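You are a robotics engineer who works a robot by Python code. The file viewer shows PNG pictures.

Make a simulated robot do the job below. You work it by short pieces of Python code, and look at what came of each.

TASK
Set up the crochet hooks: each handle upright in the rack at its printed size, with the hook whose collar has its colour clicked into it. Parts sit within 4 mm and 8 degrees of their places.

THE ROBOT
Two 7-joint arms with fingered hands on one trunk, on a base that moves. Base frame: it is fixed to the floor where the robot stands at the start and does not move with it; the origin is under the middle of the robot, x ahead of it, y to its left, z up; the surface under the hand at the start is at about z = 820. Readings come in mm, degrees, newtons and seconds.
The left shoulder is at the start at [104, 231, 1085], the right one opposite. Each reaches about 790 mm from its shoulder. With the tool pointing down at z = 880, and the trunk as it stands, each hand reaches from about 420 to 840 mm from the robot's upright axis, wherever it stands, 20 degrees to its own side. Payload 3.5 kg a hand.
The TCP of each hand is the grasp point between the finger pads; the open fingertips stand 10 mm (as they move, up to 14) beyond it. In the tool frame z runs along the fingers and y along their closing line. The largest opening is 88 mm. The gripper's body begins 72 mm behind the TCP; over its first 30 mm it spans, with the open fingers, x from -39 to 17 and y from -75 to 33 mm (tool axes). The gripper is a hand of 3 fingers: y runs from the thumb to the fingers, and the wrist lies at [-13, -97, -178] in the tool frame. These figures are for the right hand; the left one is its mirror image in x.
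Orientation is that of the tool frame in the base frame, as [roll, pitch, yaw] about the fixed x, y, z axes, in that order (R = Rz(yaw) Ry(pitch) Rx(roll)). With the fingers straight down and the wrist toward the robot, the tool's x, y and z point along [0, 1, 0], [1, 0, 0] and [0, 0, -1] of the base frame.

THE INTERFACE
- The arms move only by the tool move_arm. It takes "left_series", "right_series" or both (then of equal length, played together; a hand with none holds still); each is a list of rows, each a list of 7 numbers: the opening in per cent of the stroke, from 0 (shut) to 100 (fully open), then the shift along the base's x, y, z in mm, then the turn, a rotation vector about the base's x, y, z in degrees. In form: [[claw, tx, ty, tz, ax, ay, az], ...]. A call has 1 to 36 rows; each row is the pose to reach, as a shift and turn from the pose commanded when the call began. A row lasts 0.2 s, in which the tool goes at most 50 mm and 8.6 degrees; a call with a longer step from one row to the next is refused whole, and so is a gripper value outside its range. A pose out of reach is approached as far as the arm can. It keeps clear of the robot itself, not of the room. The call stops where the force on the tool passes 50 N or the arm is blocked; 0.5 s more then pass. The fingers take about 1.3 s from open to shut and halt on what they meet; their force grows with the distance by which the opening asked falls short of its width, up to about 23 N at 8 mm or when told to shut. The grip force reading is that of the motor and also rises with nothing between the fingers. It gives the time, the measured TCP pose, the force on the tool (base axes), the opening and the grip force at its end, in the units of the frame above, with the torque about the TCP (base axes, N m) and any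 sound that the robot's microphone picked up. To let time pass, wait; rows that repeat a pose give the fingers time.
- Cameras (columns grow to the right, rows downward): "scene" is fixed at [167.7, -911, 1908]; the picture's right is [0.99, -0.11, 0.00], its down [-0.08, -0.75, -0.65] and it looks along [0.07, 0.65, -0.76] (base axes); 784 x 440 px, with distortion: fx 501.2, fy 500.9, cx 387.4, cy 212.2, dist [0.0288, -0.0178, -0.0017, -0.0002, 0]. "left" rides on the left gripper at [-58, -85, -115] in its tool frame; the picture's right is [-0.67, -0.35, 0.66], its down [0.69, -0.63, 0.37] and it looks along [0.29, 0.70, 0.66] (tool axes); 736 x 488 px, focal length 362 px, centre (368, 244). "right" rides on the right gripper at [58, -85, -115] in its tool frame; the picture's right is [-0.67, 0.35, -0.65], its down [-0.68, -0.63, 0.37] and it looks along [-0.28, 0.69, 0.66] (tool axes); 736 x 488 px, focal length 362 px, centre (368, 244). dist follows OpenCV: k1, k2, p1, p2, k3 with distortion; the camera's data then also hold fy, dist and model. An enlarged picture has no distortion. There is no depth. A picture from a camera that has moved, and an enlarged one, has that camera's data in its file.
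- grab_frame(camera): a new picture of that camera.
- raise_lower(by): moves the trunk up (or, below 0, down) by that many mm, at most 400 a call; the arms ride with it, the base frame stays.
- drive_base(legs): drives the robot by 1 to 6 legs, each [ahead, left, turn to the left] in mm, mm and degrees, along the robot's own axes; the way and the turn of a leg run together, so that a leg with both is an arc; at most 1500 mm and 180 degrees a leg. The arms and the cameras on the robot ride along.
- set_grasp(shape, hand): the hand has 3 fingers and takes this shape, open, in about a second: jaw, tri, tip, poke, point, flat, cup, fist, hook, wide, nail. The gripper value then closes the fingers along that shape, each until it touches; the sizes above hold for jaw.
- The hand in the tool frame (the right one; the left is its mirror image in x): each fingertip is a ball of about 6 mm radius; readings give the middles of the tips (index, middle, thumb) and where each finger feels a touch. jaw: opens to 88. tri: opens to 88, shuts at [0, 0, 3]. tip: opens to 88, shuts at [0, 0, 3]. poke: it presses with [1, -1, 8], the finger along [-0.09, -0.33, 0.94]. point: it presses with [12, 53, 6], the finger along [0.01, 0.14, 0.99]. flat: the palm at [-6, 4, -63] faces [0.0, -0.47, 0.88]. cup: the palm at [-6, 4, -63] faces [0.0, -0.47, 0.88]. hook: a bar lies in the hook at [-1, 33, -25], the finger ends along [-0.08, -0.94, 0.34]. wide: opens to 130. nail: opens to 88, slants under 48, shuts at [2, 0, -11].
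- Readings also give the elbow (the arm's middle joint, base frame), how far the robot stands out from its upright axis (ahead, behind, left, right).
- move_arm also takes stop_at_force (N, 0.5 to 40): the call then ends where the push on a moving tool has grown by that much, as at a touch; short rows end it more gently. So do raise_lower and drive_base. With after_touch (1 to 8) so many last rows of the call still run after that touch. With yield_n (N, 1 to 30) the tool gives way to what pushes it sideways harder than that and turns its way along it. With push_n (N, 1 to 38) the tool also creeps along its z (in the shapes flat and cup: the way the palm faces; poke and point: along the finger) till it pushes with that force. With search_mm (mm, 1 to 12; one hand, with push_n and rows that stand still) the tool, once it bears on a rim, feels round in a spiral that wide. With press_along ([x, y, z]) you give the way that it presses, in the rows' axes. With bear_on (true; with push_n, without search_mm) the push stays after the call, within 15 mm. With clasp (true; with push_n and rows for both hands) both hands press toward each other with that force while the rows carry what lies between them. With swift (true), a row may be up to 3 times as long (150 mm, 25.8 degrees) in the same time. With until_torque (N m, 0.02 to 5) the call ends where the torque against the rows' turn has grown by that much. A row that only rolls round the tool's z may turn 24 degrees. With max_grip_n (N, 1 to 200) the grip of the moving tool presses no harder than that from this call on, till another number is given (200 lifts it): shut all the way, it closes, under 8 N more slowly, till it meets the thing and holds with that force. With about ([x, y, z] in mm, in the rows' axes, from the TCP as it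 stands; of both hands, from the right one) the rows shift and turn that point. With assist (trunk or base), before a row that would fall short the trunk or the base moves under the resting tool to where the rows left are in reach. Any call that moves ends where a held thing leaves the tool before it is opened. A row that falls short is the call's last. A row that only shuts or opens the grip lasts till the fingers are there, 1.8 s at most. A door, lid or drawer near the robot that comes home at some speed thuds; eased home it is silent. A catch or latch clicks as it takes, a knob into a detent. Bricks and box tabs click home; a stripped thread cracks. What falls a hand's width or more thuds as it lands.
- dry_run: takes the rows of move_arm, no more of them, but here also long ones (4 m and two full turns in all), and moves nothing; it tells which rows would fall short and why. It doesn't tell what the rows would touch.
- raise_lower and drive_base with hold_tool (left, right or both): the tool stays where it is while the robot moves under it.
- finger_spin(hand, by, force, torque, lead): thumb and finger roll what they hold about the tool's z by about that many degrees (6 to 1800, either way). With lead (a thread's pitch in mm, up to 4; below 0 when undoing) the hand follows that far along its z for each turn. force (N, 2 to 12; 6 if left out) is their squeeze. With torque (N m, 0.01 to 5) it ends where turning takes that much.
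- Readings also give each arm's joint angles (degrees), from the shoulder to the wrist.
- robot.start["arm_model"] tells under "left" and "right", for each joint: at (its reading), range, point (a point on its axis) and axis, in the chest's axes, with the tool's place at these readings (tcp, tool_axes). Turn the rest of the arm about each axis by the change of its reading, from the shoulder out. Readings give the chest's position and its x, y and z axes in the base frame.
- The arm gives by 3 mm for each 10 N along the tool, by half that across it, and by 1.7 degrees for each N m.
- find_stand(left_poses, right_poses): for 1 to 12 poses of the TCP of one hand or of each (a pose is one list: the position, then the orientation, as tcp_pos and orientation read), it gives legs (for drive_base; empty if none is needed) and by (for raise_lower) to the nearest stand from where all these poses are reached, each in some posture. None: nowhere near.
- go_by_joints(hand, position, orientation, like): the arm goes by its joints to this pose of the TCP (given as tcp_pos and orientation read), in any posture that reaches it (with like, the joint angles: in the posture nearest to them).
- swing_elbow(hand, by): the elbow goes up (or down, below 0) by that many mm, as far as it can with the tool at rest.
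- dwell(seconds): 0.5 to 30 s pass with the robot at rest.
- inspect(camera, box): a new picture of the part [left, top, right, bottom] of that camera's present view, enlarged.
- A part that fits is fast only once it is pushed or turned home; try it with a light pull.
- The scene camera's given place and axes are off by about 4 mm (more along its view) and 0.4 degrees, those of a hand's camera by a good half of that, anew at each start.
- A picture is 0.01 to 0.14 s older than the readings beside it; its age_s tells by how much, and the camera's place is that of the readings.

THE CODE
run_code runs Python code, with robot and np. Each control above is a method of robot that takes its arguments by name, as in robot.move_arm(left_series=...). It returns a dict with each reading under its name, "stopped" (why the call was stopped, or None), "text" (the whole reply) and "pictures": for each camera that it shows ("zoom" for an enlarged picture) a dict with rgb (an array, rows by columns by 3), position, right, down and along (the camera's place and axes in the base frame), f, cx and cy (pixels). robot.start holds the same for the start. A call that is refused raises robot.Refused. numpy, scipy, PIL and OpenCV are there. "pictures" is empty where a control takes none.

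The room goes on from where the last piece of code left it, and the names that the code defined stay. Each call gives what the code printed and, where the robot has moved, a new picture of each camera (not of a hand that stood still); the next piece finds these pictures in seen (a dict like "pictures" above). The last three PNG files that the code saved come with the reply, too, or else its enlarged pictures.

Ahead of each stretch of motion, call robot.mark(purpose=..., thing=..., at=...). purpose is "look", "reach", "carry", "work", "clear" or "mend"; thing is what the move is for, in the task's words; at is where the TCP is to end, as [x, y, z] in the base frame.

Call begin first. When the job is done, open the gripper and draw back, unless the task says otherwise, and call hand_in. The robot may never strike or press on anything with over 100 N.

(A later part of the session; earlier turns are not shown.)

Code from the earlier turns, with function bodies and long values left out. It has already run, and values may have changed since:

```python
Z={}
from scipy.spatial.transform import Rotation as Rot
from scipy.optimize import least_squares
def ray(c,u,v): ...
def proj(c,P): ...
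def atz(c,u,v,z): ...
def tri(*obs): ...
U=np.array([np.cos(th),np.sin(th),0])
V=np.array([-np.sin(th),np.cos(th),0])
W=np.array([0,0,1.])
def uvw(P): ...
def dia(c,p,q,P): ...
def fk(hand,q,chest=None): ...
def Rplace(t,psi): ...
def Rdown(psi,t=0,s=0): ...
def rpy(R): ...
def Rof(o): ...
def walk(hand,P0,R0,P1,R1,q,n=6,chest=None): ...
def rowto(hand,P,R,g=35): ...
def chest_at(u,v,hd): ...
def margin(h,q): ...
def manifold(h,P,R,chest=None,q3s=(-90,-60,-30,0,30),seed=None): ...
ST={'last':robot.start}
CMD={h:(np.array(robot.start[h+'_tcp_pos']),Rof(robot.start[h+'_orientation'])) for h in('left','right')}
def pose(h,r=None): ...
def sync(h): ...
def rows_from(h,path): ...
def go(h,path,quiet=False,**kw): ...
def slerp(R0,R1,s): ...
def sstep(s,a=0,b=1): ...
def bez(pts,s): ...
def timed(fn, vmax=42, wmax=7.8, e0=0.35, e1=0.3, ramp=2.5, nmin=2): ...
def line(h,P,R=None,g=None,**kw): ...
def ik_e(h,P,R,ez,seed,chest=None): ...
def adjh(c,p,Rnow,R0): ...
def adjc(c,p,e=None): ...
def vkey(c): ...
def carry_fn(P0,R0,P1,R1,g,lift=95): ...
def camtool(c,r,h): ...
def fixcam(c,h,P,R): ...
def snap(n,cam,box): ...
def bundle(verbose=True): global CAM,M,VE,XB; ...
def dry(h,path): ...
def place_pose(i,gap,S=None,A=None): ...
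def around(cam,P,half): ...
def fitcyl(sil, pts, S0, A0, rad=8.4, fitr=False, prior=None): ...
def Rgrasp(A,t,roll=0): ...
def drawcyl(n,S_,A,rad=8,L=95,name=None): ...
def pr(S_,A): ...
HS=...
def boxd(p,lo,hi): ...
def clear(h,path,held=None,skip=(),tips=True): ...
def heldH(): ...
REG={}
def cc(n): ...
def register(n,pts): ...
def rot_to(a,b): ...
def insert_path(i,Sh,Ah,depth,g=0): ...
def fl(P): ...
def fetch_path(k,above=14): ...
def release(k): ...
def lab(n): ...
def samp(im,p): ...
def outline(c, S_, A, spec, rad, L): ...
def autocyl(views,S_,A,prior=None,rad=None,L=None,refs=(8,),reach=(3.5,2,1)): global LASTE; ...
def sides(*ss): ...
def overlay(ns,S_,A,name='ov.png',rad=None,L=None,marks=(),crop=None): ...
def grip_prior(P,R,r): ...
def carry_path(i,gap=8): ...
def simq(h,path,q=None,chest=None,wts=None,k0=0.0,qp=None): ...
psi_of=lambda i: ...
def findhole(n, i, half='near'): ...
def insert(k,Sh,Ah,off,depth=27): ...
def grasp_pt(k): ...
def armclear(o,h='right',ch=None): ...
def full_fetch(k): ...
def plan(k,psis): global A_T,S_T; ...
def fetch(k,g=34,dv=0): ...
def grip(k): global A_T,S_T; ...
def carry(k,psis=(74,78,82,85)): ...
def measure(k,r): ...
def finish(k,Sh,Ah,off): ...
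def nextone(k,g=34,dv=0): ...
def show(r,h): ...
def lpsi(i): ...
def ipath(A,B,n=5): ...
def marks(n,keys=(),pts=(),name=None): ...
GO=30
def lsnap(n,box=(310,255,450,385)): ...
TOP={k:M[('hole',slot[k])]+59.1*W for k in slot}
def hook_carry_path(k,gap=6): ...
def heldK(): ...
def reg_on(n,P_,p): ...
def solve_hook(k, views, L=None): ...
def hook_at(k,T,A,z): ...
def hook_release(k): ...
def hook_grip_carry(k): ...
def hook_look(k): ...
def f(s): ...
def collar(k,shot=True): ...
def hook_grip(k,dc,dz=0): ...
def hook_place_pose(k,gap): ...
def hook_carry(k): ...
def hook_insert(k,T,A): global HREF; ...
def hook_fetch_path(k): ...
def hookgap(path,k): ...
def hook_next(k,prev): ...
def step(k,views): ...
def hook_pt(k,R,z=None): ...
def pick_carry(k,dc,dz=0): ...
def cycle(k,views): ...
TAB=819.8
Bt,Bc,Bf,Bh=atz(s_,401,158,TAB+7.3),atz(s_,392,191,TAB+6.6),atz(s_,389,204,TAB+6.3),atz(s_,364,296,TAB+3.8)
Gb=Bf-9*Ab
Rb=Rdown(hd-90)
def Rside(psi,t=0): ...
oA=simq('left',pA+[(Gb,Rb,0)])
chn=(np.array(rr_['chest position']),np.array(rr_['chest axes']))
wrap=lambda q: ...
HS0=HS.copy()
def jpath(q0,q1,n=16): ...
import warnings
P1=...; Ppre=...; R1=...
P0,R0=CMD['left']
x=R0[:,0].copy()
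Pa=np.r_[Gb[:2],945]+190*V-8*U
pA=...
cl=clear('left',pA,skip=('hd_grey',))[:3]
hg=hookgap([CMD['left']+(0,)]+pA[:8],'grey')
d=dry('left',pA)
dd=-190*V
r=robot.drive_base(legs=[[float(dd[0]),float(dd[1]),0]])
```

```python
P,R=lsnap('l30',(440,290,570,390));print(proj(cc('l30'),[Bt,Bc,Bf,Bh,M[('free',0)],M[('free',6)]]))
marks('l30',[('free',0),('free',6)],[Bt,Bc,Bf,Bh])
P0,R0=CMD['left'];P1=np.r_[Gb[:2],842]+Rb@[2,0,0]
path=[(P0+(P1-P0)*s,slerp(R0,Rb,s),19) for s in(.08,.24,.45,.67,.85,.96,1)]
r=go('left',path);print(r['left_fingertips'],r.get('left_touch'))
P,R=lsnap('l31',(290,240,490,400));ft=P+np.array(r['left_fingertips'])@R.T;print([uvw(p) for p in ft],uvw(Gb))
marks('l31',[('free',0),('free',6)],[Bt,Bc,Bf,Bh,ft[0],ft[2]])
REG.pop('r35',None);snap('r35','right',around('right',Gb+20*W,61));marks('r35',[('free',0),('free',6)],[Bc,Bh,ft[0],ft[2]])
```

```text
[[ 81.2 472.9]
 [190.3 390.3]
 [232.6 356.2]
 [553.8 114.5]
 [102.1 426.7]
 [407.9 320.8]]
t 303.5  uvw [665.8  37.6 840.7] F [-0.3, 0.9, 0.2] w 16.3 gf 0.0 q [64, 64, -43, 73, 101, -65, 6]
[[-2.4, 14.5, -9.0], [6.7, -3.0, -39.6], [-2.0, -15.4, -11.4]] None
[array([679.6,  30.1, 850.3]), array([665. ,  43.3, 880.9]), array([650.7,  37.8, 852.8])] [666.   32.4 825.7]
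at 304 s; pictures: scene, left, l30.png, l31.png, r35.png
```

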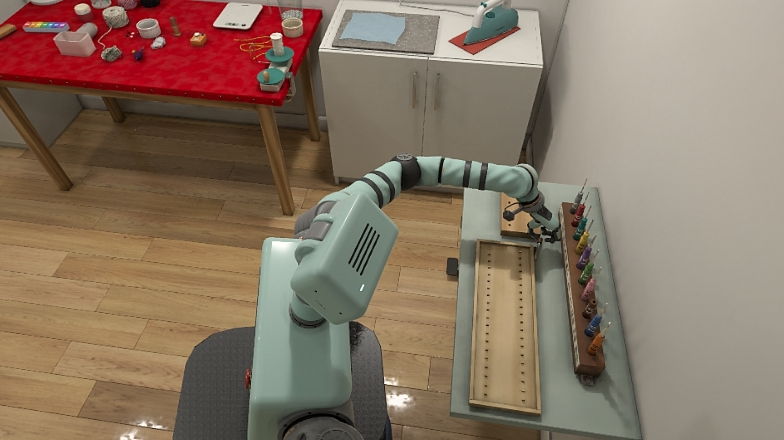

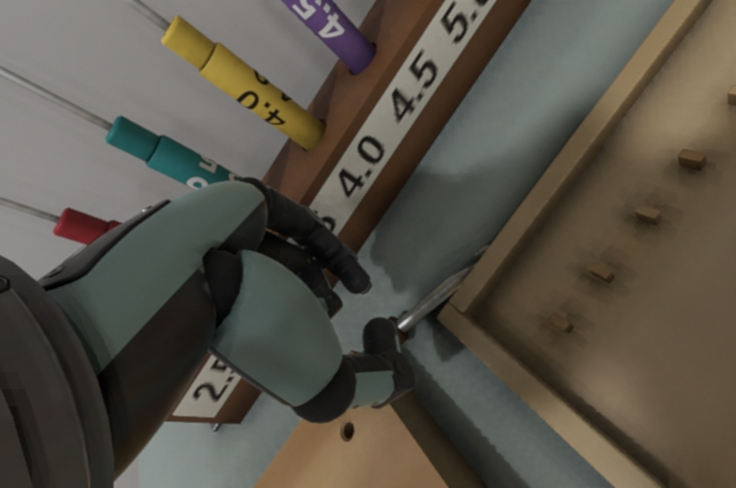

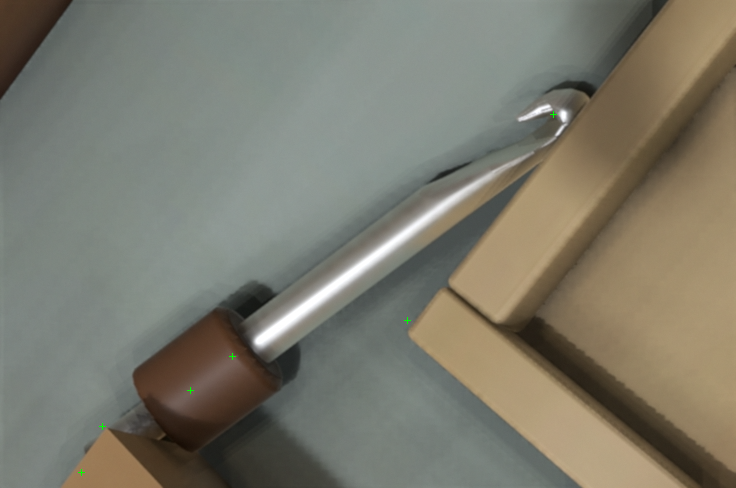

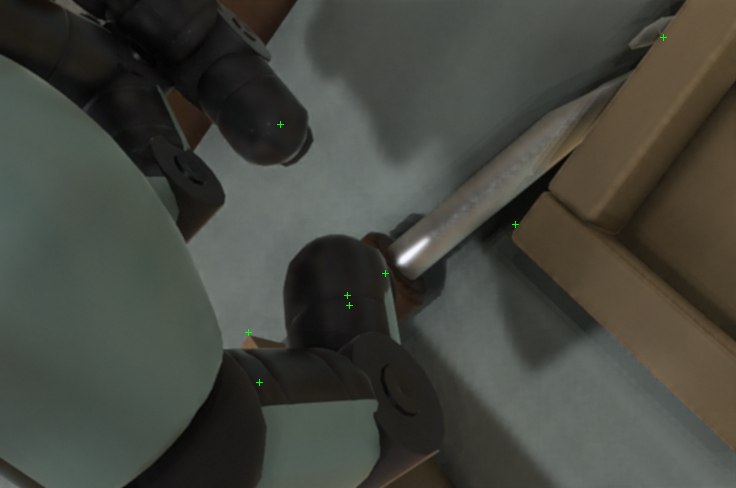

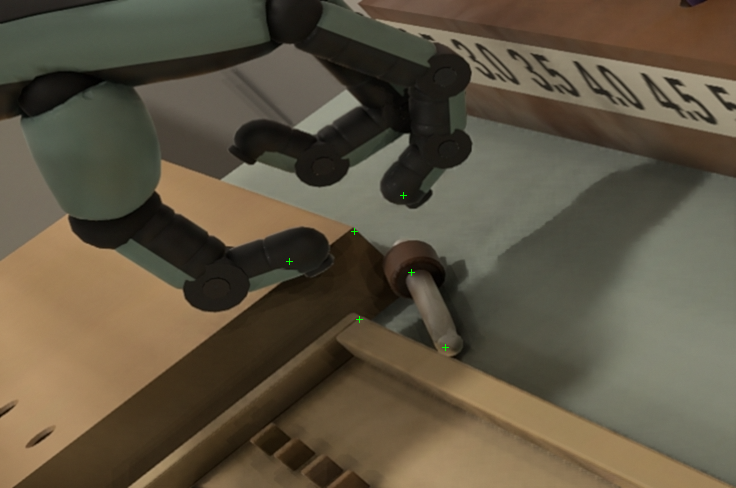

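```python
c=cc('l31');a1,a2=atz(c,404,258,TAB+6.2),atz(c,545,140,TAB+4.8);c0=cc('l30');b1,b2=atz(c0,262,342,TAB+6.2),atz(c0,420,212,TAB+4.9)
print(uvw(a1),uvw(a2),uvw(b1),uvw(b2))
Ab=(a1-a2)+(b1-b2);Ab[2]=0;Ab/=np.linalg.norm(Ab);hd=np.degrees(np.arctan2(Ab@V,Ab@U))
Gs=a1-8.5*Ab;Pm=Z['l31']['tool'][0];Rb=Rdown(hd-90)
Gt=Gs-Rb@[-2.2,0.5,0]+(CMD['left'][0]-Pm);print(hd,uvw(Gs),uvw(Gt))
r=go('left',[(np.r_[Gt[:2],z],Rb,19) for z in(836,831,826.5,823)],stop_at_force=3);print(r['left_fingertips'],r.get('left_touch'))
if not r['stopped']:
    P0,R0=CMD['left'];r=go('left',[(P0,R0,19)]*5,push_n=3);print(r['left_fingertips'],r.get('left_touch'))
P,R=lsnap('l32',(290,240,490,400));REG.pop('r35',None);snap('r35','right',around('right',Gb+12*W,61))
```

```text
[667.1  37.4 826. ] [660.3  10.9 824.6] [666.3  37.  826. ] [660.8  10.3 824.7]
77.05637026681185 [665.2  29.1 826. ] [665.6  29.8 826.6]
t 304.8  uvw [667.   30.4 822.5] F [0.8, -0.1, 0.6] w 16.9 gf 0.2 q [62, 63, -43, 74, 98, -62, 8]
[[-1.8, 13.8, -11.2], [6.7, -3.0, -39.6], [-2.2, -14.3, -12.4]] None
t 306.2  uvw [667.   31.8 815.9] F [-0.9, 0.3, -0.7] w 16.9 gf 0.1 q [61, 62, -43, 74, 97, -62, 7]
[[-1.8, 13.8, -11.2], [6.7, -3.0, -39.6], [-2.2, -14.3, -12.4]] None
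at 306 s; pictures: scene, left, 396_zoom.png, 397_zoom.png
```

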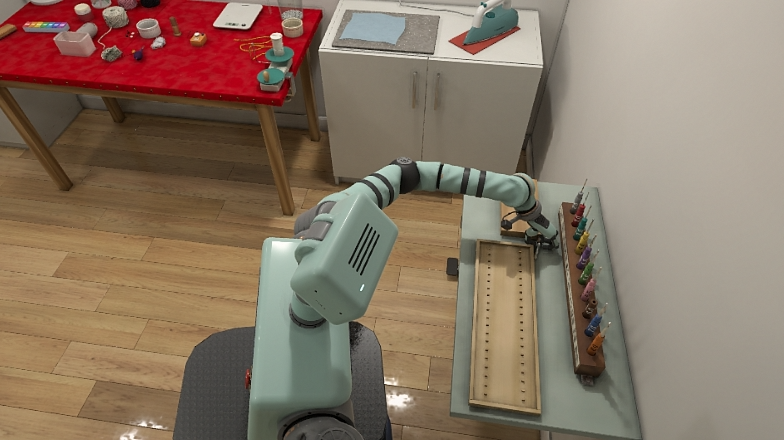

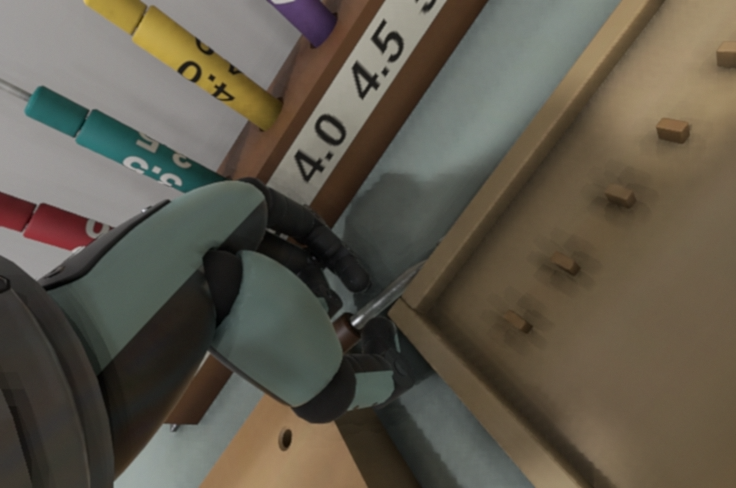

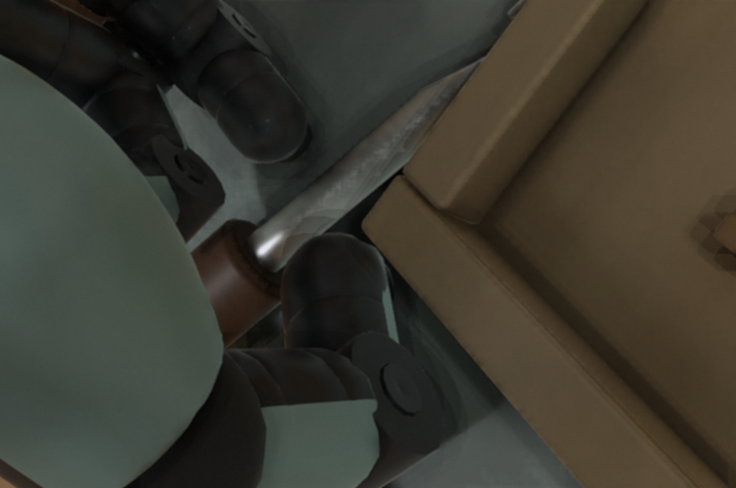

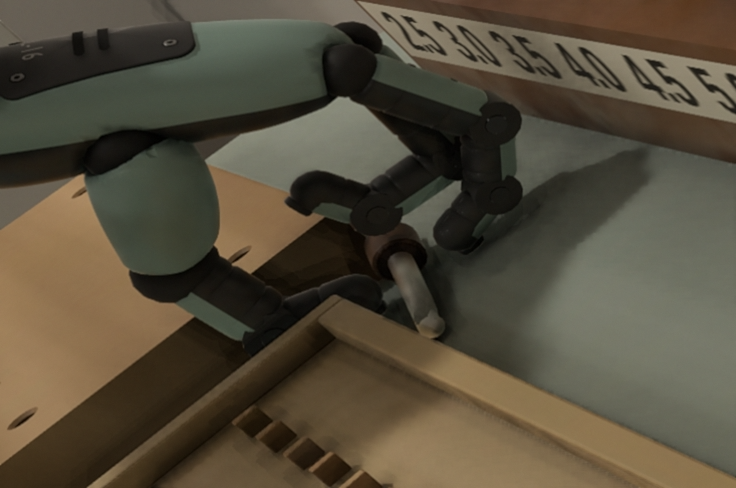

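```python
P0,R0=CMD['left'];r=go('left',[(P0,R0,19)]*4,push_n=3);print(r['left_fingertips'],r.get('left_touch'))
if r['left_force'][2]>1.2 or r.get('left_touch'):
    P0,R0=CMD['left'];r=go('left',[(P0,R0,0)]*3,push_n=3,max_grip_n=5);print(r['left_fingertips'],r.get('left_touch'))
P,R=lsnap('l32',(290,240,490,400));REG.pop('r35',None);snap('r35','right',around('right',Gb+12*W,61))
```

```text
t 307.2  uvw [665.4  30.5 815.4] F [-0.1, -0.7, 2.7] w 17.4 gf 0.2 q [61, 62, -43, 73, 97, -61, 7]
[[-1.8, 13.8, -11.2], [6.7, -3.0, -39.6], [-2.2, -14.3, -12.4]] [[-4.9, 9.7, -4.5], None, [-1.8, -13.5, -5.4]]
t 308.3  uvw [665.6  30.9 815.7] F [0.6, 0.6, 2.1] w 4.1 gf 5.3 q [61, 62, -43, 73, 97, -61, 7]
[[-2.9, 5.5, -11.5], [6.7, -3.0, -39.6], [-2.7, -9.4, -11.7]] [[-4.0, 3.4, -7.8], None, [-1.6, -6.1, -7.9]]
at 308 s; pictures: scene, left, 401_zoom.png, 402_zoom.png
```

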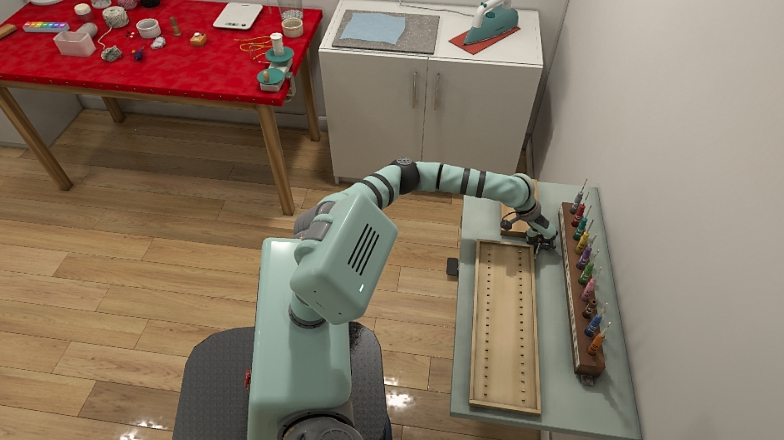

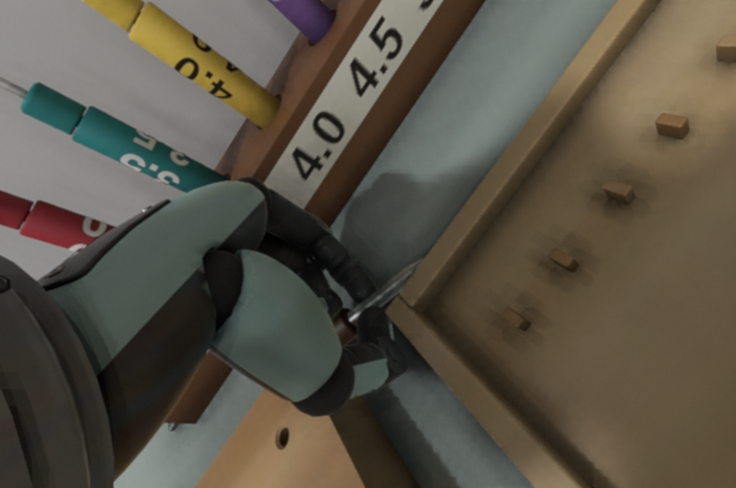

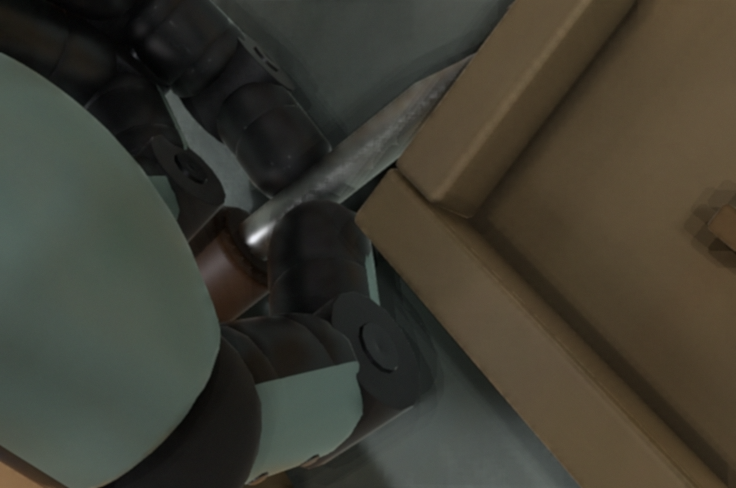

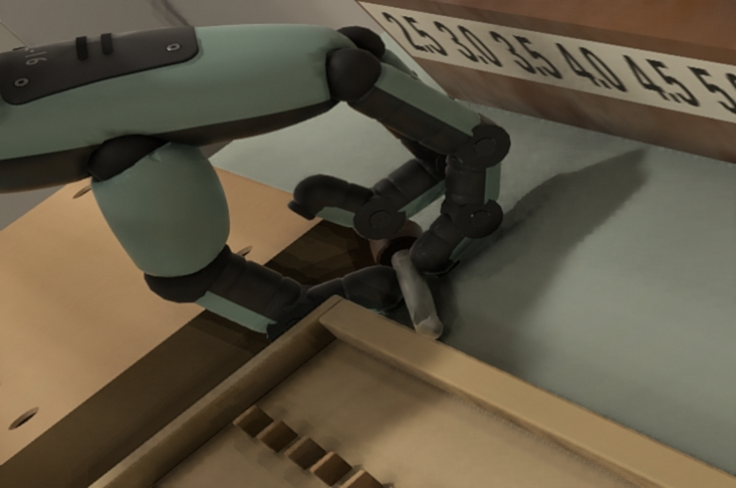

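```python
P0,R0=CMD['left']
r=go('left',[(P0+z*W,R0,0) for z in(4,11,19,27,34)]);print(r['left_fingertips'],r.get('left_touch'))
P,R=lsnap('l33',(310,225,490,385));REG.pop('r35',None);snap('r35','right',around('right',Gb+40*W,61));REG.pop('s13',None);snap('s13','scene',around('scene',Gb+40*W,65))
```

```text
t 309.8  uvw [666.8  31.6 848.5] F [-0.2, -0.2, -0.2] w 1.9 gf 4.7 q [63, 64, -43, 75, 99, -65, 10]
[[-3.5, 5.0, -10.3], [7.2, -1.7, -47.5], [-1.9, -8.4, -12.0]] [[-2.7, 1.3, -10.9], None, [-1.9, -3.7, -12.0]]
at 310 s; pictures: scene, left, 405_zoom.png, 406_zoom.png, 407_zoom.png
```

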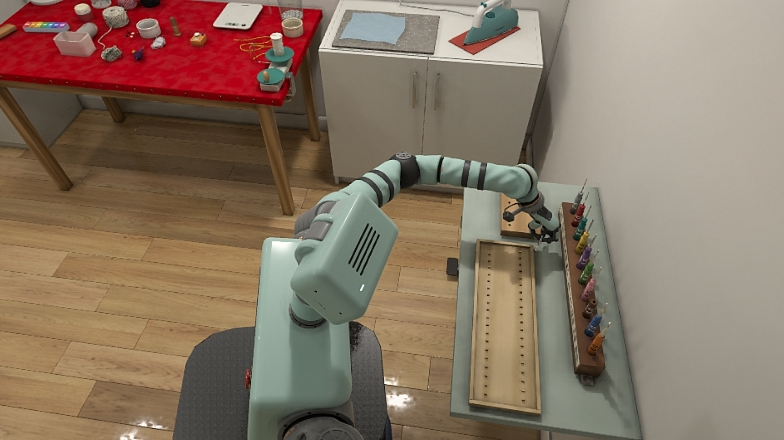

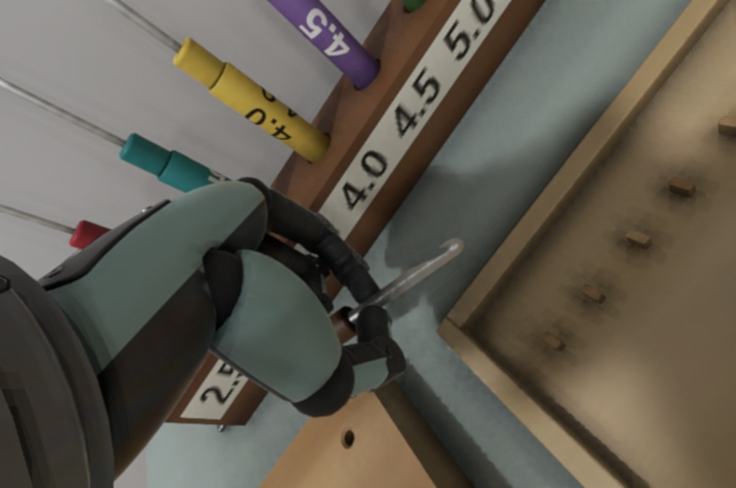

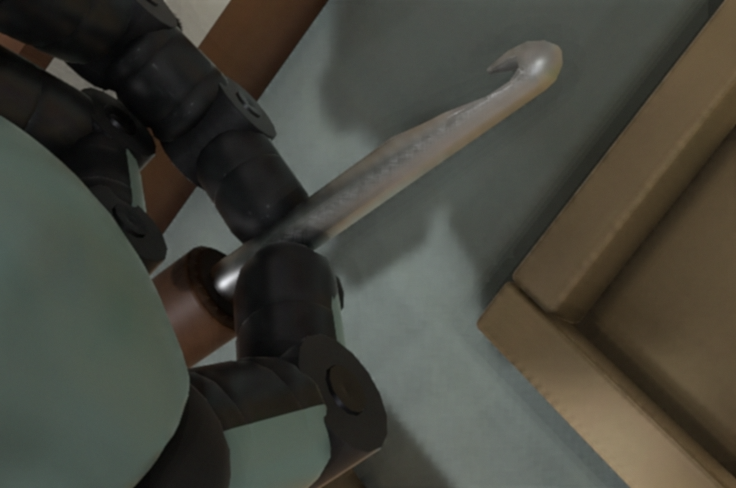

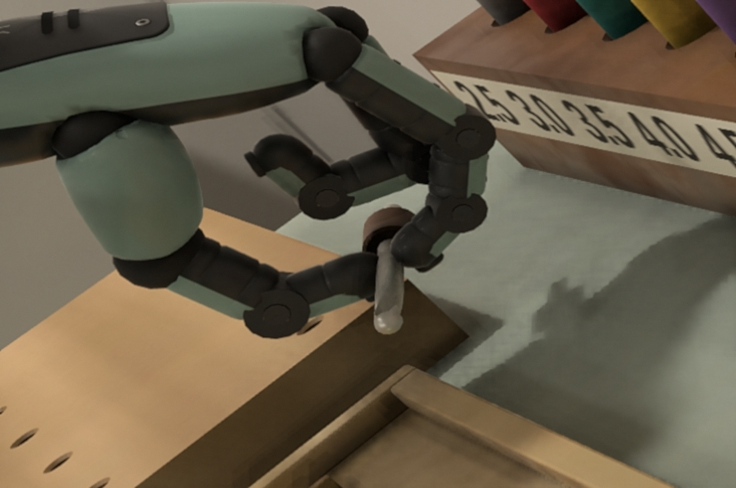

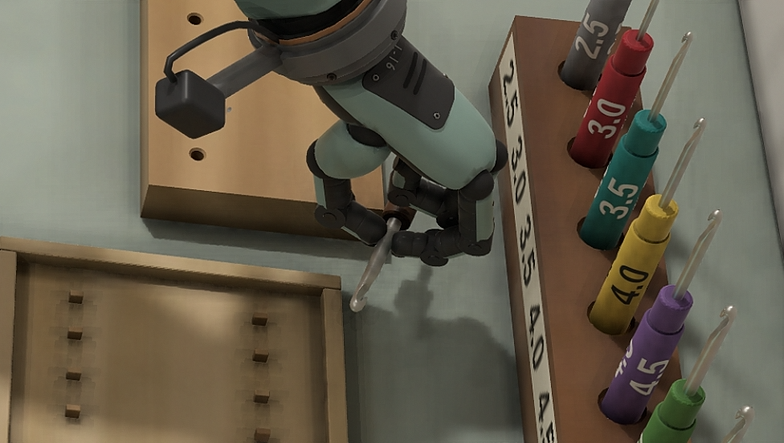

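```python
P,R=Z['l33']['tool'];L_,R_,S_c=cc('l33'),cc('r35'),cc('s13')
hd_,e1=tri((L_,540,64),(R_,388,321),(S_c,357,304));cf,e2=tri((L_,226,278),(R_,386,238),(S_c,394,222))
print('head',R.T@(hd_-P),e1,'collar face',R.T@(cf-P),e2,np.linalg.norm(hd_-cf))
AXb=R.T@(cf-hd_);AXb/=np.linalg.norm(AXb);CFb=R.T@(cf-P);TIPb=CFb+28*AXb;print(AXb*100,TIPb)
ip=tri((L_,347,388),(R_,276,318));dip=tri((L_,246,105),(R_,462,213));print('thumb IP',R.T@(ip[0]-P),ip[1],'index DIP',R.T@(dip[0]-P),dip[1])
def on_x(c,p,x):
    o,d=ray(c,*p);o=R.T@(o-P);d=R.T@d;return o+d*(x-o[0])/d[0]
print('PIP',on_x(R_,(471,139),-11),'thumb MCP',on_x(R_,(150,268),-3),'middle DIP',on_x(R_,(324,198),1),'r',dia(R_,(244,318),(308,318),ip[0])/2)
```

```text
head [-43.3  -6.1  -8.9] [0.5 0.7 0.5] collar face [  5.5   1.3 -12.3] [0.8 1.9 1.1] 49.51588993256383
[98.7 14.8 -6.9] [ 33.1   5.4 -14.3]
thumb IP [ -6.  -26.1 -15.6] [0.3 0.3] index DIP [ -8.5  20.9 -11.5] [0.1 0.1]
PIP [-11.   35.1 -27.2] thumb MCP [ -3.  -36.6 -43. ] middle DIP [  1.    0.4 -32.7] r 6.625657383945548
at 310 s; pictures: none, as the robot has not moved
```

```python
rr_=ST['last'];chn=(np.array(rr_['chest position']),np.array(rr_['chest axes']))
CFb=CFb+[0,-1,0.3];TIPb=CFb+28*AXb
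HS=HS0.copy();HS[0]=(3,6,-11,7);HS[1]=(-8,0,-34,9);HS[2]=(4,35,-27,9);HS[5]=(2,-26,-15,9);HS[6]=(3,-34,-35,11);HS=np.r_[HS,[(4,21,-12,8),(2,-9,-12,7)]]
def neigh(path):
    w={}
    for P,R,g in path:
        for n,s in enumerate(HS):
            p=uvw(P+R@(s[:3]*[-1,1,1]))
            for k in('pink','blue','green','orange','purple','yellow'):
                q=uvw(TOP[k]);d=min(boxd(p,(q[0],q[1],860),(q[0],q[1],q[2]))-7.8,boxd(p,(q[0],q[1],q[2]),(q[0],q[1],q[2]+12))-6.5,boxd(p,(q[0],q[1],q[2]),(q[0],q[1],q[2]+68))-3.5)-s[3]
                if k not in w or d<w[k][0]: w[k]=(round(float(d),1),n)
    return sorted(w.items(),key=lambda a:a[1][0])[:2]
def bpose(psi,gap,back=0):
    R=Rside(psi);R=rot_to(R@AXb,-W)@R;h=R[:,2]*[1,1,0]
    return TOP['brown']+gap*W-R@TIPb-back*h,R
P0,R0=CMD['left'];Pup=P0+100*W-30*U-15*V
with np.printoptions(precision=0):
  ql=simq('left',ipath((P0,R0),(Pup,R0),3))[-1][:7];print(ql)
  for psi in(-3,-8,-13):
    Ppre,R1=bpose(psi,14,42);P1,_=bpose(psi,6);P2,_=bpose(psi,-14)
    for ez in(960,1010):
        q1,c=ik_e('left',Ppre,R1,ez,np.array([80,30,-60,90,100,115,-45.]),chn);jp=jpath(ql,q1)
        tail=ipath((Ppre,R1),(P1,R1),4)+[(P2,R1,0)];oc=simq('left',tail,q1)
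        print(psi,ez,q1,round(c,1),'end',oc[-1],'joint path',clear('left',jp,(CFb,AXb,(-50,-25,8,25),6))[:2],neigh(tail),clear('left',tail,skip=('hd_brown','hd_pink','hd_blue'))[:1],armclear(oc,'left'))
    print([robot.find_stand(left_poses=[fl(np.r_[p,rpy(R1)])])['text'].replace('\n',' ') for p in(Ppre,P1,P2)])
```

```text
[ 70.  74. -41.  87. 107. -75.  22.]
-3 960 [ 71.  35. -63. 101. 118. 117. -34.] 0.0 end [ 71.  29. -63.  87. 122. 106. -24. 391. -69. 952.] joint path [('hd_green', (18, 4, 'obj')), ('hd_pink', (18, 5, 'obj'))] [('pink', (1.8, 2)), ('blue', (9.4, 5))] [('hd_green', (40, 3, 'h2'))] 53
-3 1010 [ 81.  39. -76. 101. 125. 122. -26.] 0.0 end [ 79.  33. -75.  87. 129. 110. -18. 405. -63. 990.] joint path [('hd_pink', (20, 5, 'obj')), ('hd_green', (21, 4, 'obj'))] [('pink', (1.8, 2)), ('blue', (9.4, 5))] [('hd_green', (40, 3, 'h2'))] 59
['legs: [] by: 0.0', 'legs: [] by: 0.0', 'legs: [] by: 0.0']
-8 960 [ 69.  38. -62. 104. 124. 108. -29.] 0.0 end [ 70.  32. -62.  90. 126.  98. -21. 383. -55. 951.] joint path [('hd_pink', (18, 5, 'obj')), ('hd_green', (22, 4, 'obj'))] [('pink', (-1.2, 2)), ('blue', (10.5, 5))] [('hd_green', (38, 3, 'h2'))] 53
-8 1010 [ 79.  42. -75. 104. 129. 113. -21.] 0.0 end [ 78.  36. -75.  90. 132. 103. -14. 398. -48. 992.] joint path [('hd_pink', (19, 5, 'obj')), ('hd_green', (24, 4, 'obj'))] [('pink', (-1.2, 2)), ('blue', (10.5, 5))] [('hd_green', (38, 3, 'h2'))] 59
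['legs: [] by: 0.0', 'legs: [] by: 0.0', 'legs: [] by: 0.0']
-13 960 [ 67.  41. -60. 106. 128.  99. -25.] 0.0 end [ 68.  35. -61.  92. 129.  91. -18. 374. -42. 950.] joint path [('hd_pink', (18, 15, 'h15')), ('hd_green', (28, 4, 'obj'))] [('pink', (-3.9, 2)), ('blue', (11.8, 5))] [('hd_green', (37, 2, 'h2'))] 53
-13 1010 [ 78.  46. -74. 106. 133. 104. -16.] 0.0 end [ 77.  38. -74.  92. 134.  95. -11. 390. -35. 992.] joint path [('hd_pink', (18, 15, 'h2')), ('hd_green', (28, 4, 'obj'))] [('pink', (-3.9, 2)), ('blue', (11.8, 5))] [('hd_green', (37, 2, 'h2'))] 59
['legs: [] by: 0.0', 'legs: [] by: 0.0', 'legs: [] by: 0.0']
at 310 s; pictures: scene
```

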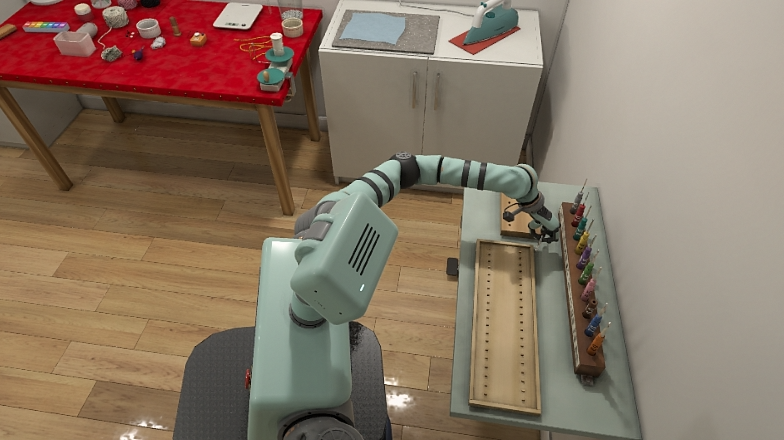

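```python
PSB=3
Pup=P0+115*W-65*U-25*V
pu=timed(lambda s:(bez([P0,P0+60*W,Pup],s),R0,0),vmax=36)
ql=simq('left',pu)[-1][:7]
Ppre,R1=bpose(PSB,16,48);P1,_=bpose(PSB,6);P2,_=bpose(PSB,-14)
q1,c=ik_e('left',Ppre,R1,975,np.array([80,30,-60,90,100,115,-45.]),chn);jp=jpath(ql,q1,24);tail=ipath((Ppre,R1),(P1,R1),4)+[(P2,R1,0)];oc=simq('left',tail,q1)
cl=clear('left',jp,(CFb,AXb,(-50,-25,8,25),6))
fs=[robot.find_stand(left_poses=[fl(np.r_[p,rpy(R1)])])['text'].replace('\n',' ') for p in(Ppre,P1,P2)]
print(np.round(q1),c,np.round(oc[-1]),cl[:3],neigh(tail),fs,'max z',max(p[0][2] for p in jp))
assert cl[0][1][0]>22 and all(f=='legs: [] by: 0.0' for f in fs)
robot.mark(purpose='carry',thing='brown hook',at=fl(P2))
r=go('left',pu);assert not r['stopped']
r=robot.go_by_joints(hand='left',position=fl(Ppre),orientation=fl(rpy(R1)),like=fl(q1));ST['last']=r;CMD['left']=(Ppre,R1);show(r,'left');print(r['left_fingertips'],r.get('left_touch'),uvw(Ppre),np.degrees(Rot.from_matrix(pose('left')[1]@R1.T).magnitude()))
P,R=lsnap('l34',(290,225,490,400))
for n,cam,hf in(('r36','right',61),('s14','scene',65)): REG.pop(n,None);snap(n,cam,around(cam,TOP['brown']+35*W-22*U,hf))
for n in('l34','r36','s14'): print(n,np.round(proj(cc(n),[TOP['brown'],P+R@TIPb,P+R@CFb,P+R@(CFb-50*AXb)])).tolist())
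```

```text
[ 75.  33. -67.  99. 113. 131. -39.] 3.4800474471885656e-25 [ 75.  27. -66.  83. 120. 115. -26. 404. -85. 962.] [('hd_pink', (30, 22, 'obj')), ('hd_blue', (34, 23, 'h5')), ('hd_brown', (40, 24, 'obj'))] [('pink', (5.7, 2)), ('blue', (8.6, 5))] ['legs: [] by: 0.0', 'legs: [] by: 0.0', 'legs: [] by: -100.0'] max z 1110.883753427366
Traceback (most recent call last):
  File "code100", line 11, in <module>
    assert cl[0][1][0]>22 and all(f=='legs: [] by: 0.0' for f in fs)
           ^^^^^^^^^^^^^^^^^^^^^^^^^^^^^^^^^^^^^^^^^^^^^^^^^^^^^^^^^
AssertionError
at 310 s; pictures: scene
```

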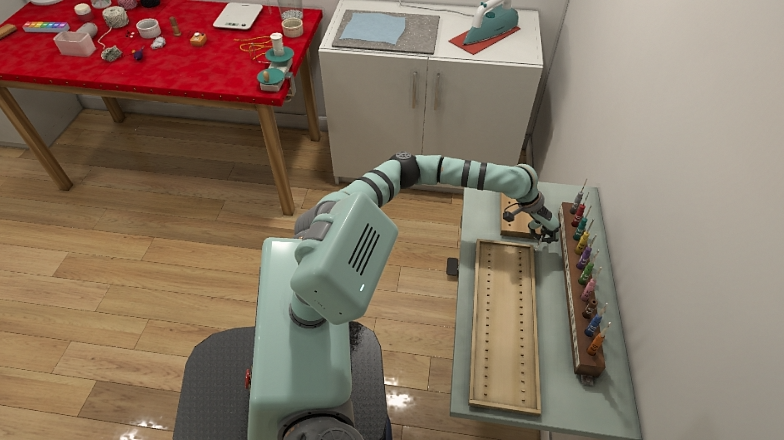

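```python
for PSB in(1,0,-1,-2):
    Ppre,R1=bpose(PSB,16,48);P1,_=bpose(PSB,6);P2,_=bpose(PSB,-15)
    fs=[robot.find_stand(left_poses=[fl(np.r_[p,rpy(R1)])])['text'].replace('\n',' ') for p in(Ppre,P1,P2)];print(PSB,fs)
    if all(f=='legs: [] by: 0.0' for f in fs): break
q1,c=ik_e('left',Ppre,R1,975,np.array([80,30,-60,90,100,115,-45.]),chn);jp=jpath(ql,q1,24);tail=ipath((Ppre,R1),(P1,R1),4)+[(P2,R1,0)]
cl=clear('left',jp,(CFb,AXb,(-50,-25,8,25),6));print(np.round(q1),cl[:2],neigh(tail))
assert cl[0][1][0]>22 and all(f=='legs: [] by: 0.0' for f in fs)
robot.mark(purpose='carry',thing='brown hook',at=fl(P2))
r=go('left',pu);assert not r['stopped']
r=robot.go_by_joints(hand='left',position=fl(Ppre),orientation=fl(rpy(R1)),like=fl(q1));ST['last']=r;CMD['left']=(Ppre,R1);show(r,'left');print(r['left_fingertips'],r.get('left_touch'),uvw(Ppre),np.degrees(Rot.from_matrix(pose('left')[1]@R1.T).magnitude()))
P,R=lsnap('l34',(290,225,490,400))
for n,cam,hf in(('r36','right',61),('s14','scene',65)): REG.pop(n,None);snap(n,cam,around(cam,TOP['brown']+35*W-22*U,hf))
for n in('l34','r36','s14'): print(n,np.round(proj(cc(n),[TOP['brown'],P+R@TIPb,P+R@CFb,P+R@(CFb-50*AXb)])).tolist())
```

```text
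1 ['legs: [] by: 0.0', 'legs: [] by: 0.0', 'legs: [] by: 0.0']
[ 75.  34. -67. 100. 115. 128. -37.] [('hd_pink', (30, 23, 'h15')), ('hd_blue', (35, 23, 'h5'))] [('pink', (4.1, 2)), ('blue', (8.8, 5))]
t 311.6  uvw [600.7   6.9 963.5] F [-0.2, -0.2, 0.7] w 0.9 gf 4.7 q [67, 81, -39, 97, 110, -75, 26]
Traceback (most recent call last):
  File "code101", line 11, in <module>
    r=robot.go_by_joints(hand='left',position=fl(Ppre),orientation=fl(rpy(R1)),like=fl(q1));ST['last']=r;CMD['left']=(Ppre,R1);show(r,'left');print(r['left_fingertips'],r.get('left_touch'),uvw(Ppre),np.degrees(Rot.from_matrix(pose('left')[1]@R1.T).magnitude()))
Refused: it found no way there; nothing moved
at 312 s; pictures: scene, left
```

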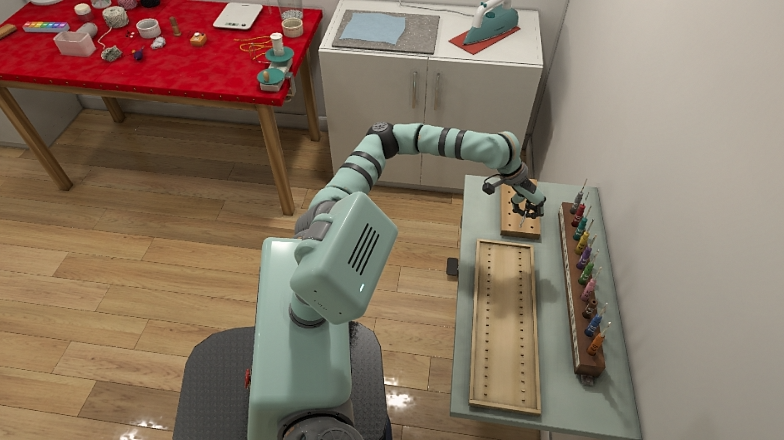

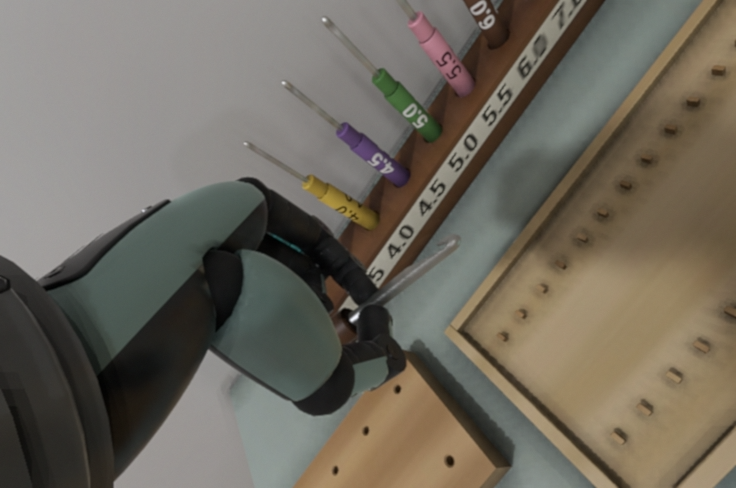

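```python
rr_=ST['last'];chn=(np.array(rr_['chest position']),np.array(rr_['chest axes']));ql=np.array(rr_['left_joint angles'])
P0,R0=CMD['left'];p_,T_,_=fk('left',ql,chn)
q1,c=ik_e('left',Ppre,R1,975,np.array([80,30,-60,90,100,115,-45.]),chn)
def fj(s):
    p,T,_=fk('left',ql+(q1-ql)*s,chn);return p+(1-s)*(P0-p_),slerp(np.eye(3),R0@T_.T,1-s)@T,0
pj=timed(fj,wmax=8.2);oj=simq('left',pj)
with np.printoptions(precision=0): print(len(pj));print(oj[::3],oj[-1])
print(clear('left',pj,(CFb,AXb,(-50,-25,8,25),6))[:2])
print(robot.dry_run(left_series=rows_from('left',pj+[(P1,R1,0),(P2,R1,0)]))['text'])
```

```text
23
[[  66.   79.  -39.   97.  109.  -73.   25.  235.   96. 1083.]
 [  62.   71.  -33.   97.  107.  -57.   21.  260.   85. 1044.]
 [  59.   58.  -27.   97.  101.  -38.   18.  289.   59.  993.]
 [  56.   45.  -23.   97.   82.  -18.   26.  313.   18.  943.]
 [  50.   16.   -4.   97.   51.  -18.   38.  333. -101.  862.]
 [  49.  -15.   14.   98.   30.  -16.   37.  332. -252.  849.]
 [  57.  -42.   38.   99.   12.   -8.   33.  312. -375.  905.]
 [  86.  -58.   81.  100.   -0.    1.   29.  296. -437.  981.]] [  93.  -59.   90.  100.   -0.    2.   28.  295. -442.  991.]
[('hd_pink', (29, 19, 'obj')), ('hd_blue', (35, 20, 'h5'))]
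every row is in reach
left fingertips at the last pose, as now bent (base frame): [[685.0, -369.0, 947.0], [646.0, -369.0, 936.0], [680.0, -382.0, 948.0]]
at 312 s; pictures: scene
```

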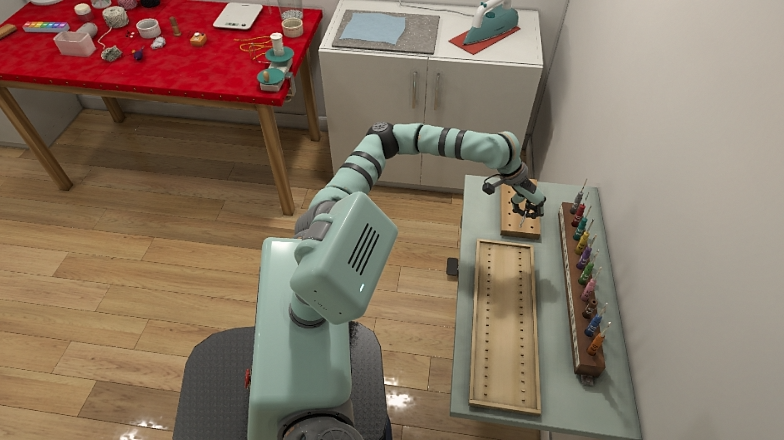

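```python
qm=ql+(q1-ql)*0.65;Pm_,Rm_,_=fj(0.65);print(np.round(qm),uvw(Pm_))
rest=timed(lambda s:(bez([Pm_,Ppre+50*W-15*U,Ppre],s),slerp(Rm_,R1,s),0));o=simq('left',rest+[(P1,R1,0),(P2,R1,0)],qm)
cl=clear('left',rest,(CFb,AXb,(-50,-25,8,25),6));print(len(rest),np.round(o[-3]),np.round(o[-1]),cl[:2])
assert cl[0][1][0]>15 and min(margin('left',q[:7]) for q in o)>8
r=robot.go_by_joints(hand='left',position=fl(Pm_),orientation=fl(rpy(Rm_)),like=fl(qm));ST['last']=r;CMD['left']=(Pm_,Rm_);show(r,'left');print(r['left_fingertips'],r.get('left_touch'))
d=dry('left',rest+[(P1,R1,0),(P2,R1,0)]);print(d)
assert not r['stopped'] and d=='every row is in reach' and r['left_joint angles'][5]>20
r=go('left',rest);print(r['left_fingertips'],r.get('left_touch'))
P,R=lsnap('l34',(290,225,490,400))
for n,cam,hf in(('r36','right',61),('s14','scene',65)): REG.pop(n,None);snap(n,cam,around(cam,TOP['brown']+35*W-22*U,hf))
for n in('l34','r36','s14'): print(n,np.round(proj(cc(n),[TOP['brown'],P+R@TIPb,P+R@CFb,P+R@(CFb-50*AXb)])).tolist())
```

```text
[ 72.  51. -57.  99. 113.  57. -15.] [ 741.9 -206.5 1106.3]
10 [ 60.  25. -48. 100. 107. 114. -45. 363. -81. 902.] [  64.   21.  -50.   84.  112.  103.  -32.  378. -101.  910.] [('hd_blue', (38, 9, 'h5')), ('hd_pink', (39, 9, 'h15'))]
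Traceback (most recent call last):
  File "code103", line 6, in <module>
    r=robot.go_by_joints(hand='left',position=fl(Pm_),orientation=fl(rpy(Rm_)),like=fl(qm));ST['last']=r;CMD['left']=(Pm_,Rm_);show(r,'left');print(r['left_fingertips'],r.get('left_touch'))
Refused: it found no way there; nothing moved
at 312 s; pictures: scene
```

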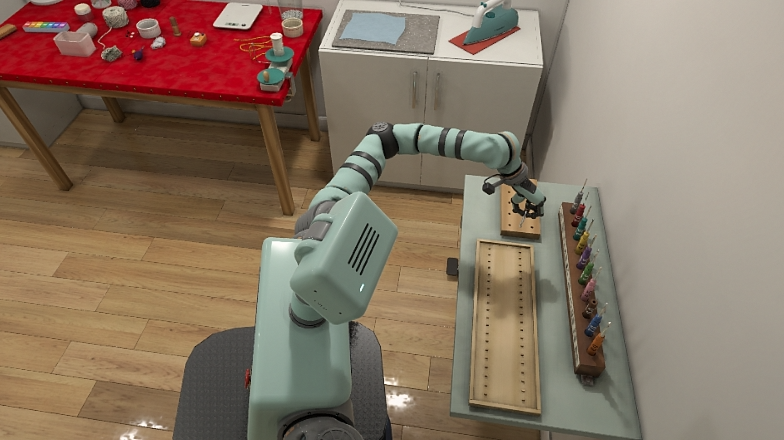

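```python
r=go('left',pj);print(r['left_fingertips'],r.get('left_touch'),uvw(np.array(r['left_elbow'])),uvw(Ppre),np.degrees(Rot.from_matrix(pose('left')[1]@R1.T).magnitude()))
P,R=lsnap('l34',(290,225,490,400))
for n,cam,hf in(('r36','right',61),('s14','scene',65)): REG.pop(n,None);snap(n,cam,around(cam,TOP['brown']+35*W-22*U,hf))
for n in('l34','r36','s14'): print(n,np.round(proj(cc(n),[TOP['brown'],P+R@TIPb,P+R@CFb,P+R@(CFb-50*AXb)])).tolist())
```

```text
t 317.1  uvw [ 715.5 -194.   977.2] F [-0.4, -0.2, -0.1] w 0.9 gf 5.2 q [56, 20, -42, 100, 104, 109, -48]
[[-2.5, 5.3, -10.4], [7.2, -1.7, -47.5], [-1.9, -8.4, -11.0]] [[-3.0, 1.6, -10.2], None, [-2.3, -3.4, -10.0]] [ 352.4 -101.8  877.6] [ 716.5 -194.2  978.9] 0.2822577809259156
l34 [[261.0, 434.0], [134.0, 345.0], [269.0, 256.0], [562.0, 63.0]]
r36 [[577.0, 314.0], [336.0, 399.0], [234.0, 287.0], [34.0, 68.0]]
s14 [[429.0, 279.0], [306.0, 244.0], [327.0, 203.0], [367.0, 124.0]]
at 317 s; pictures: scene, left, 434_zoom.png, 435_zoom.png, 436_zoom.png
```

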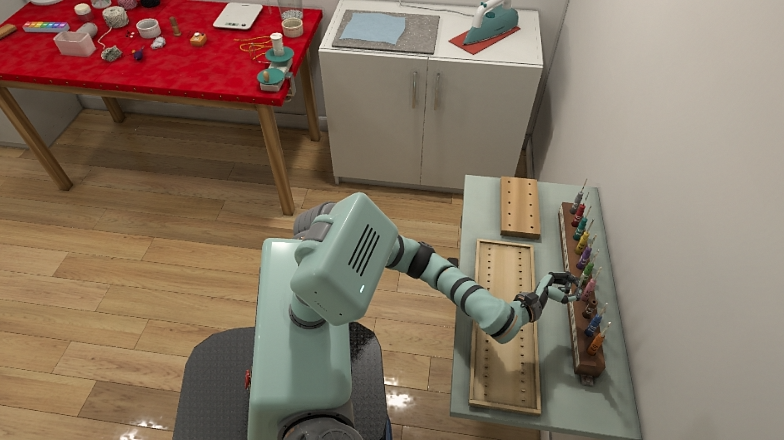

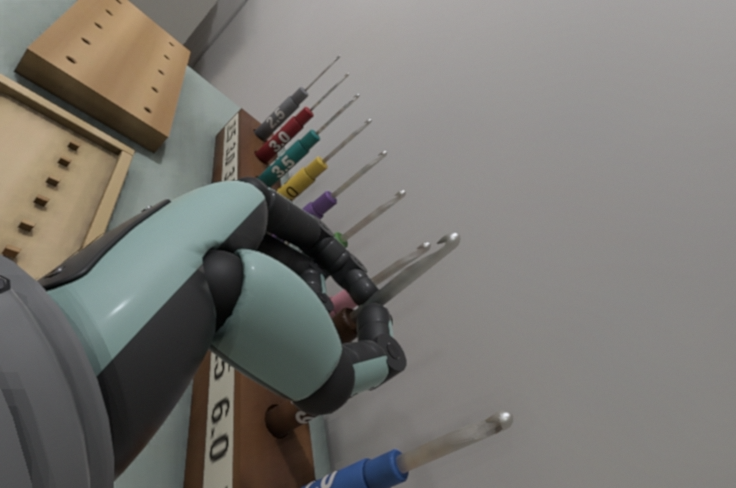

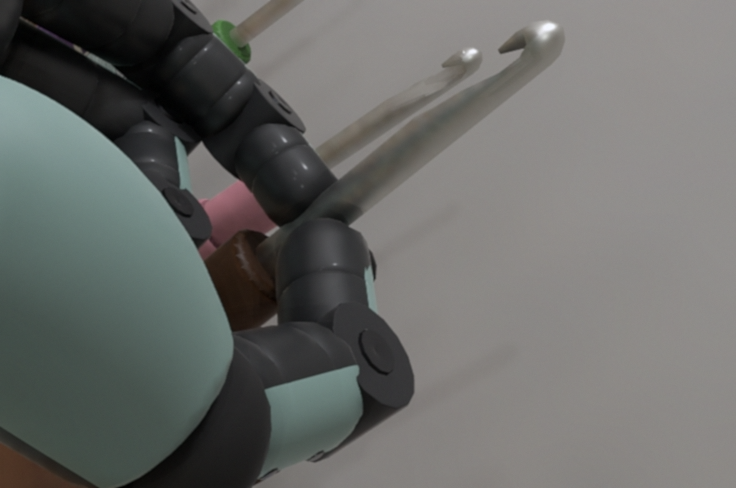

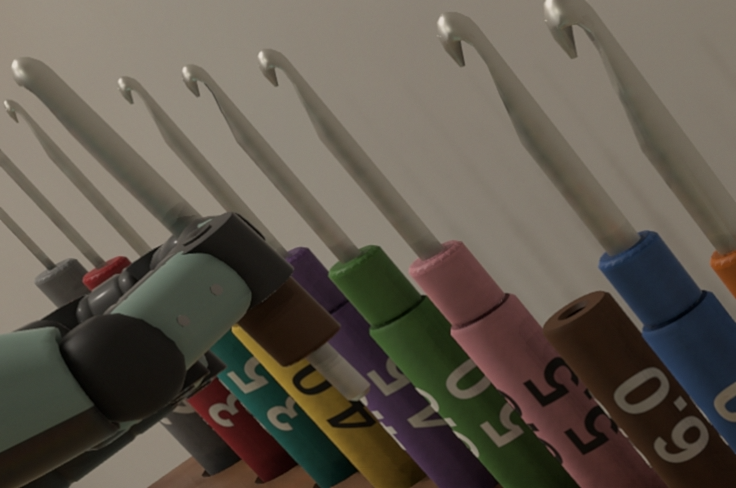

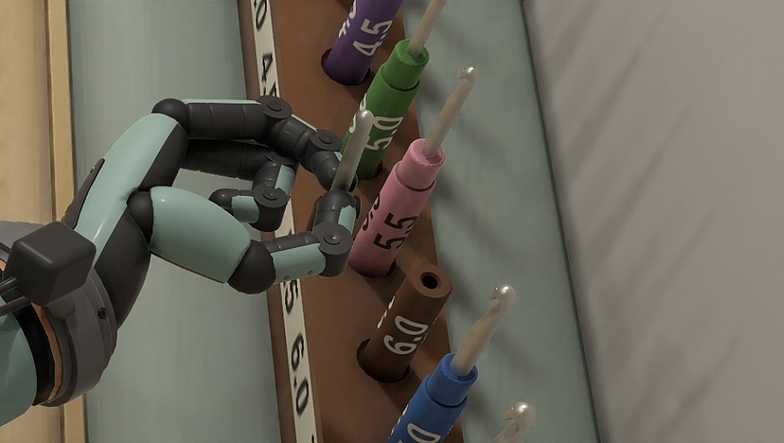

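```python
def solve_brown(pts,axis,socks):
    # pts: [(view, s from stem tip, px)], axis: [(view, px)]
    P,R=pose('left');P=.5*(P+CMD['left'][0])
    for n,p in socks.items(): print(n,'reg',reg_on(n,TOP['brown'],p),end='; ')
    T0=P+R@TIPb
    def f(x):
        T=x[:3];A=np.array([x[3],x[4],-1]);A/=np.linalg.norm(A);o=[]
        off=lambda n:x[5:8] if n[0]=='l' else 0
        wt={'l':1/.3,'r':1/.4,'s':1/.6}
        for n,s,p in pts:
            O,d=ray(cc(n),*p);e=T-(x[8] if s=='head' else s)*A-O-off(n);o+=list((e-(e@d)*d)*wt[n[0]]*(.6 if s=='head' else 1))
        for n,p in axis:
            O,d=ray(cc(n),*p);nn=np.cross(d,A);o.append((T-O-off(n))@nn/np.linalg.norm(nn)*wt[n[0]])
        return np.r_[o,(T-T0)/10,x[3:5]/.3,x[5:8]/1.2,(x[8]-78.5)/1.]
    s=least_squares(f,np.r_[T0,0,0,0,0,0,78.5]);T=s.x[:3];A=np.array([s.x[3],s.x[4],-1]);A/=np.linalg.norm(A)
    sd=np.sqrt(np.diag(np.linalg.inv(s.jac.T@s.jac)))
    print('\ntip-socket',uvw(T-TOP['brown']),'sd',sd[:3],'axis',uvw(A)*57.3,'tip in tool',R.T@(T-P),'axis in tool',R.T@A*100,'cam off',uvw(s.x[5:8]),s.x[8],'res',np.round(s.fun[:-9],1))
    return T,A,P,R
T,A,P,R=solve_brown([('r36',0,(358,393)),('r36','head',(29,73)),('l34','head',(542,42)),('s14','head',(365,118)),('l34',28,(263,256))],[('r36',(185,222)),('r36',(311,343)),('s14',(341,188)),('l34',(370,180))],{'r36':(572,313),'s14':(429,280)})
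```

```text
r36 reg [ 0.6 -0.4 -0.6]; s14 reg [0.  0.2 0.2]; 
tip-socket [-43.3  -0.4  12.7] sd [0.8 1.3 0.5] axis [  3.3  -2.2 -57.2] tip in tool [35.8  5.3 -9.2] axis in tool [99.4 11.2 -1.4] cam off [ 0.9 -0.3 -0.1] 79.4740258755664 res [ 0.5 -0.3  0.   0.2 -0.1  0.1  0.2 -0.7 -0.5  0.5 -0.3  0.1  0.5 -0.8  0.4  0.3  0.8  0.2  1.2]
at 317 s; pictures: none, as the robot has not moved
```

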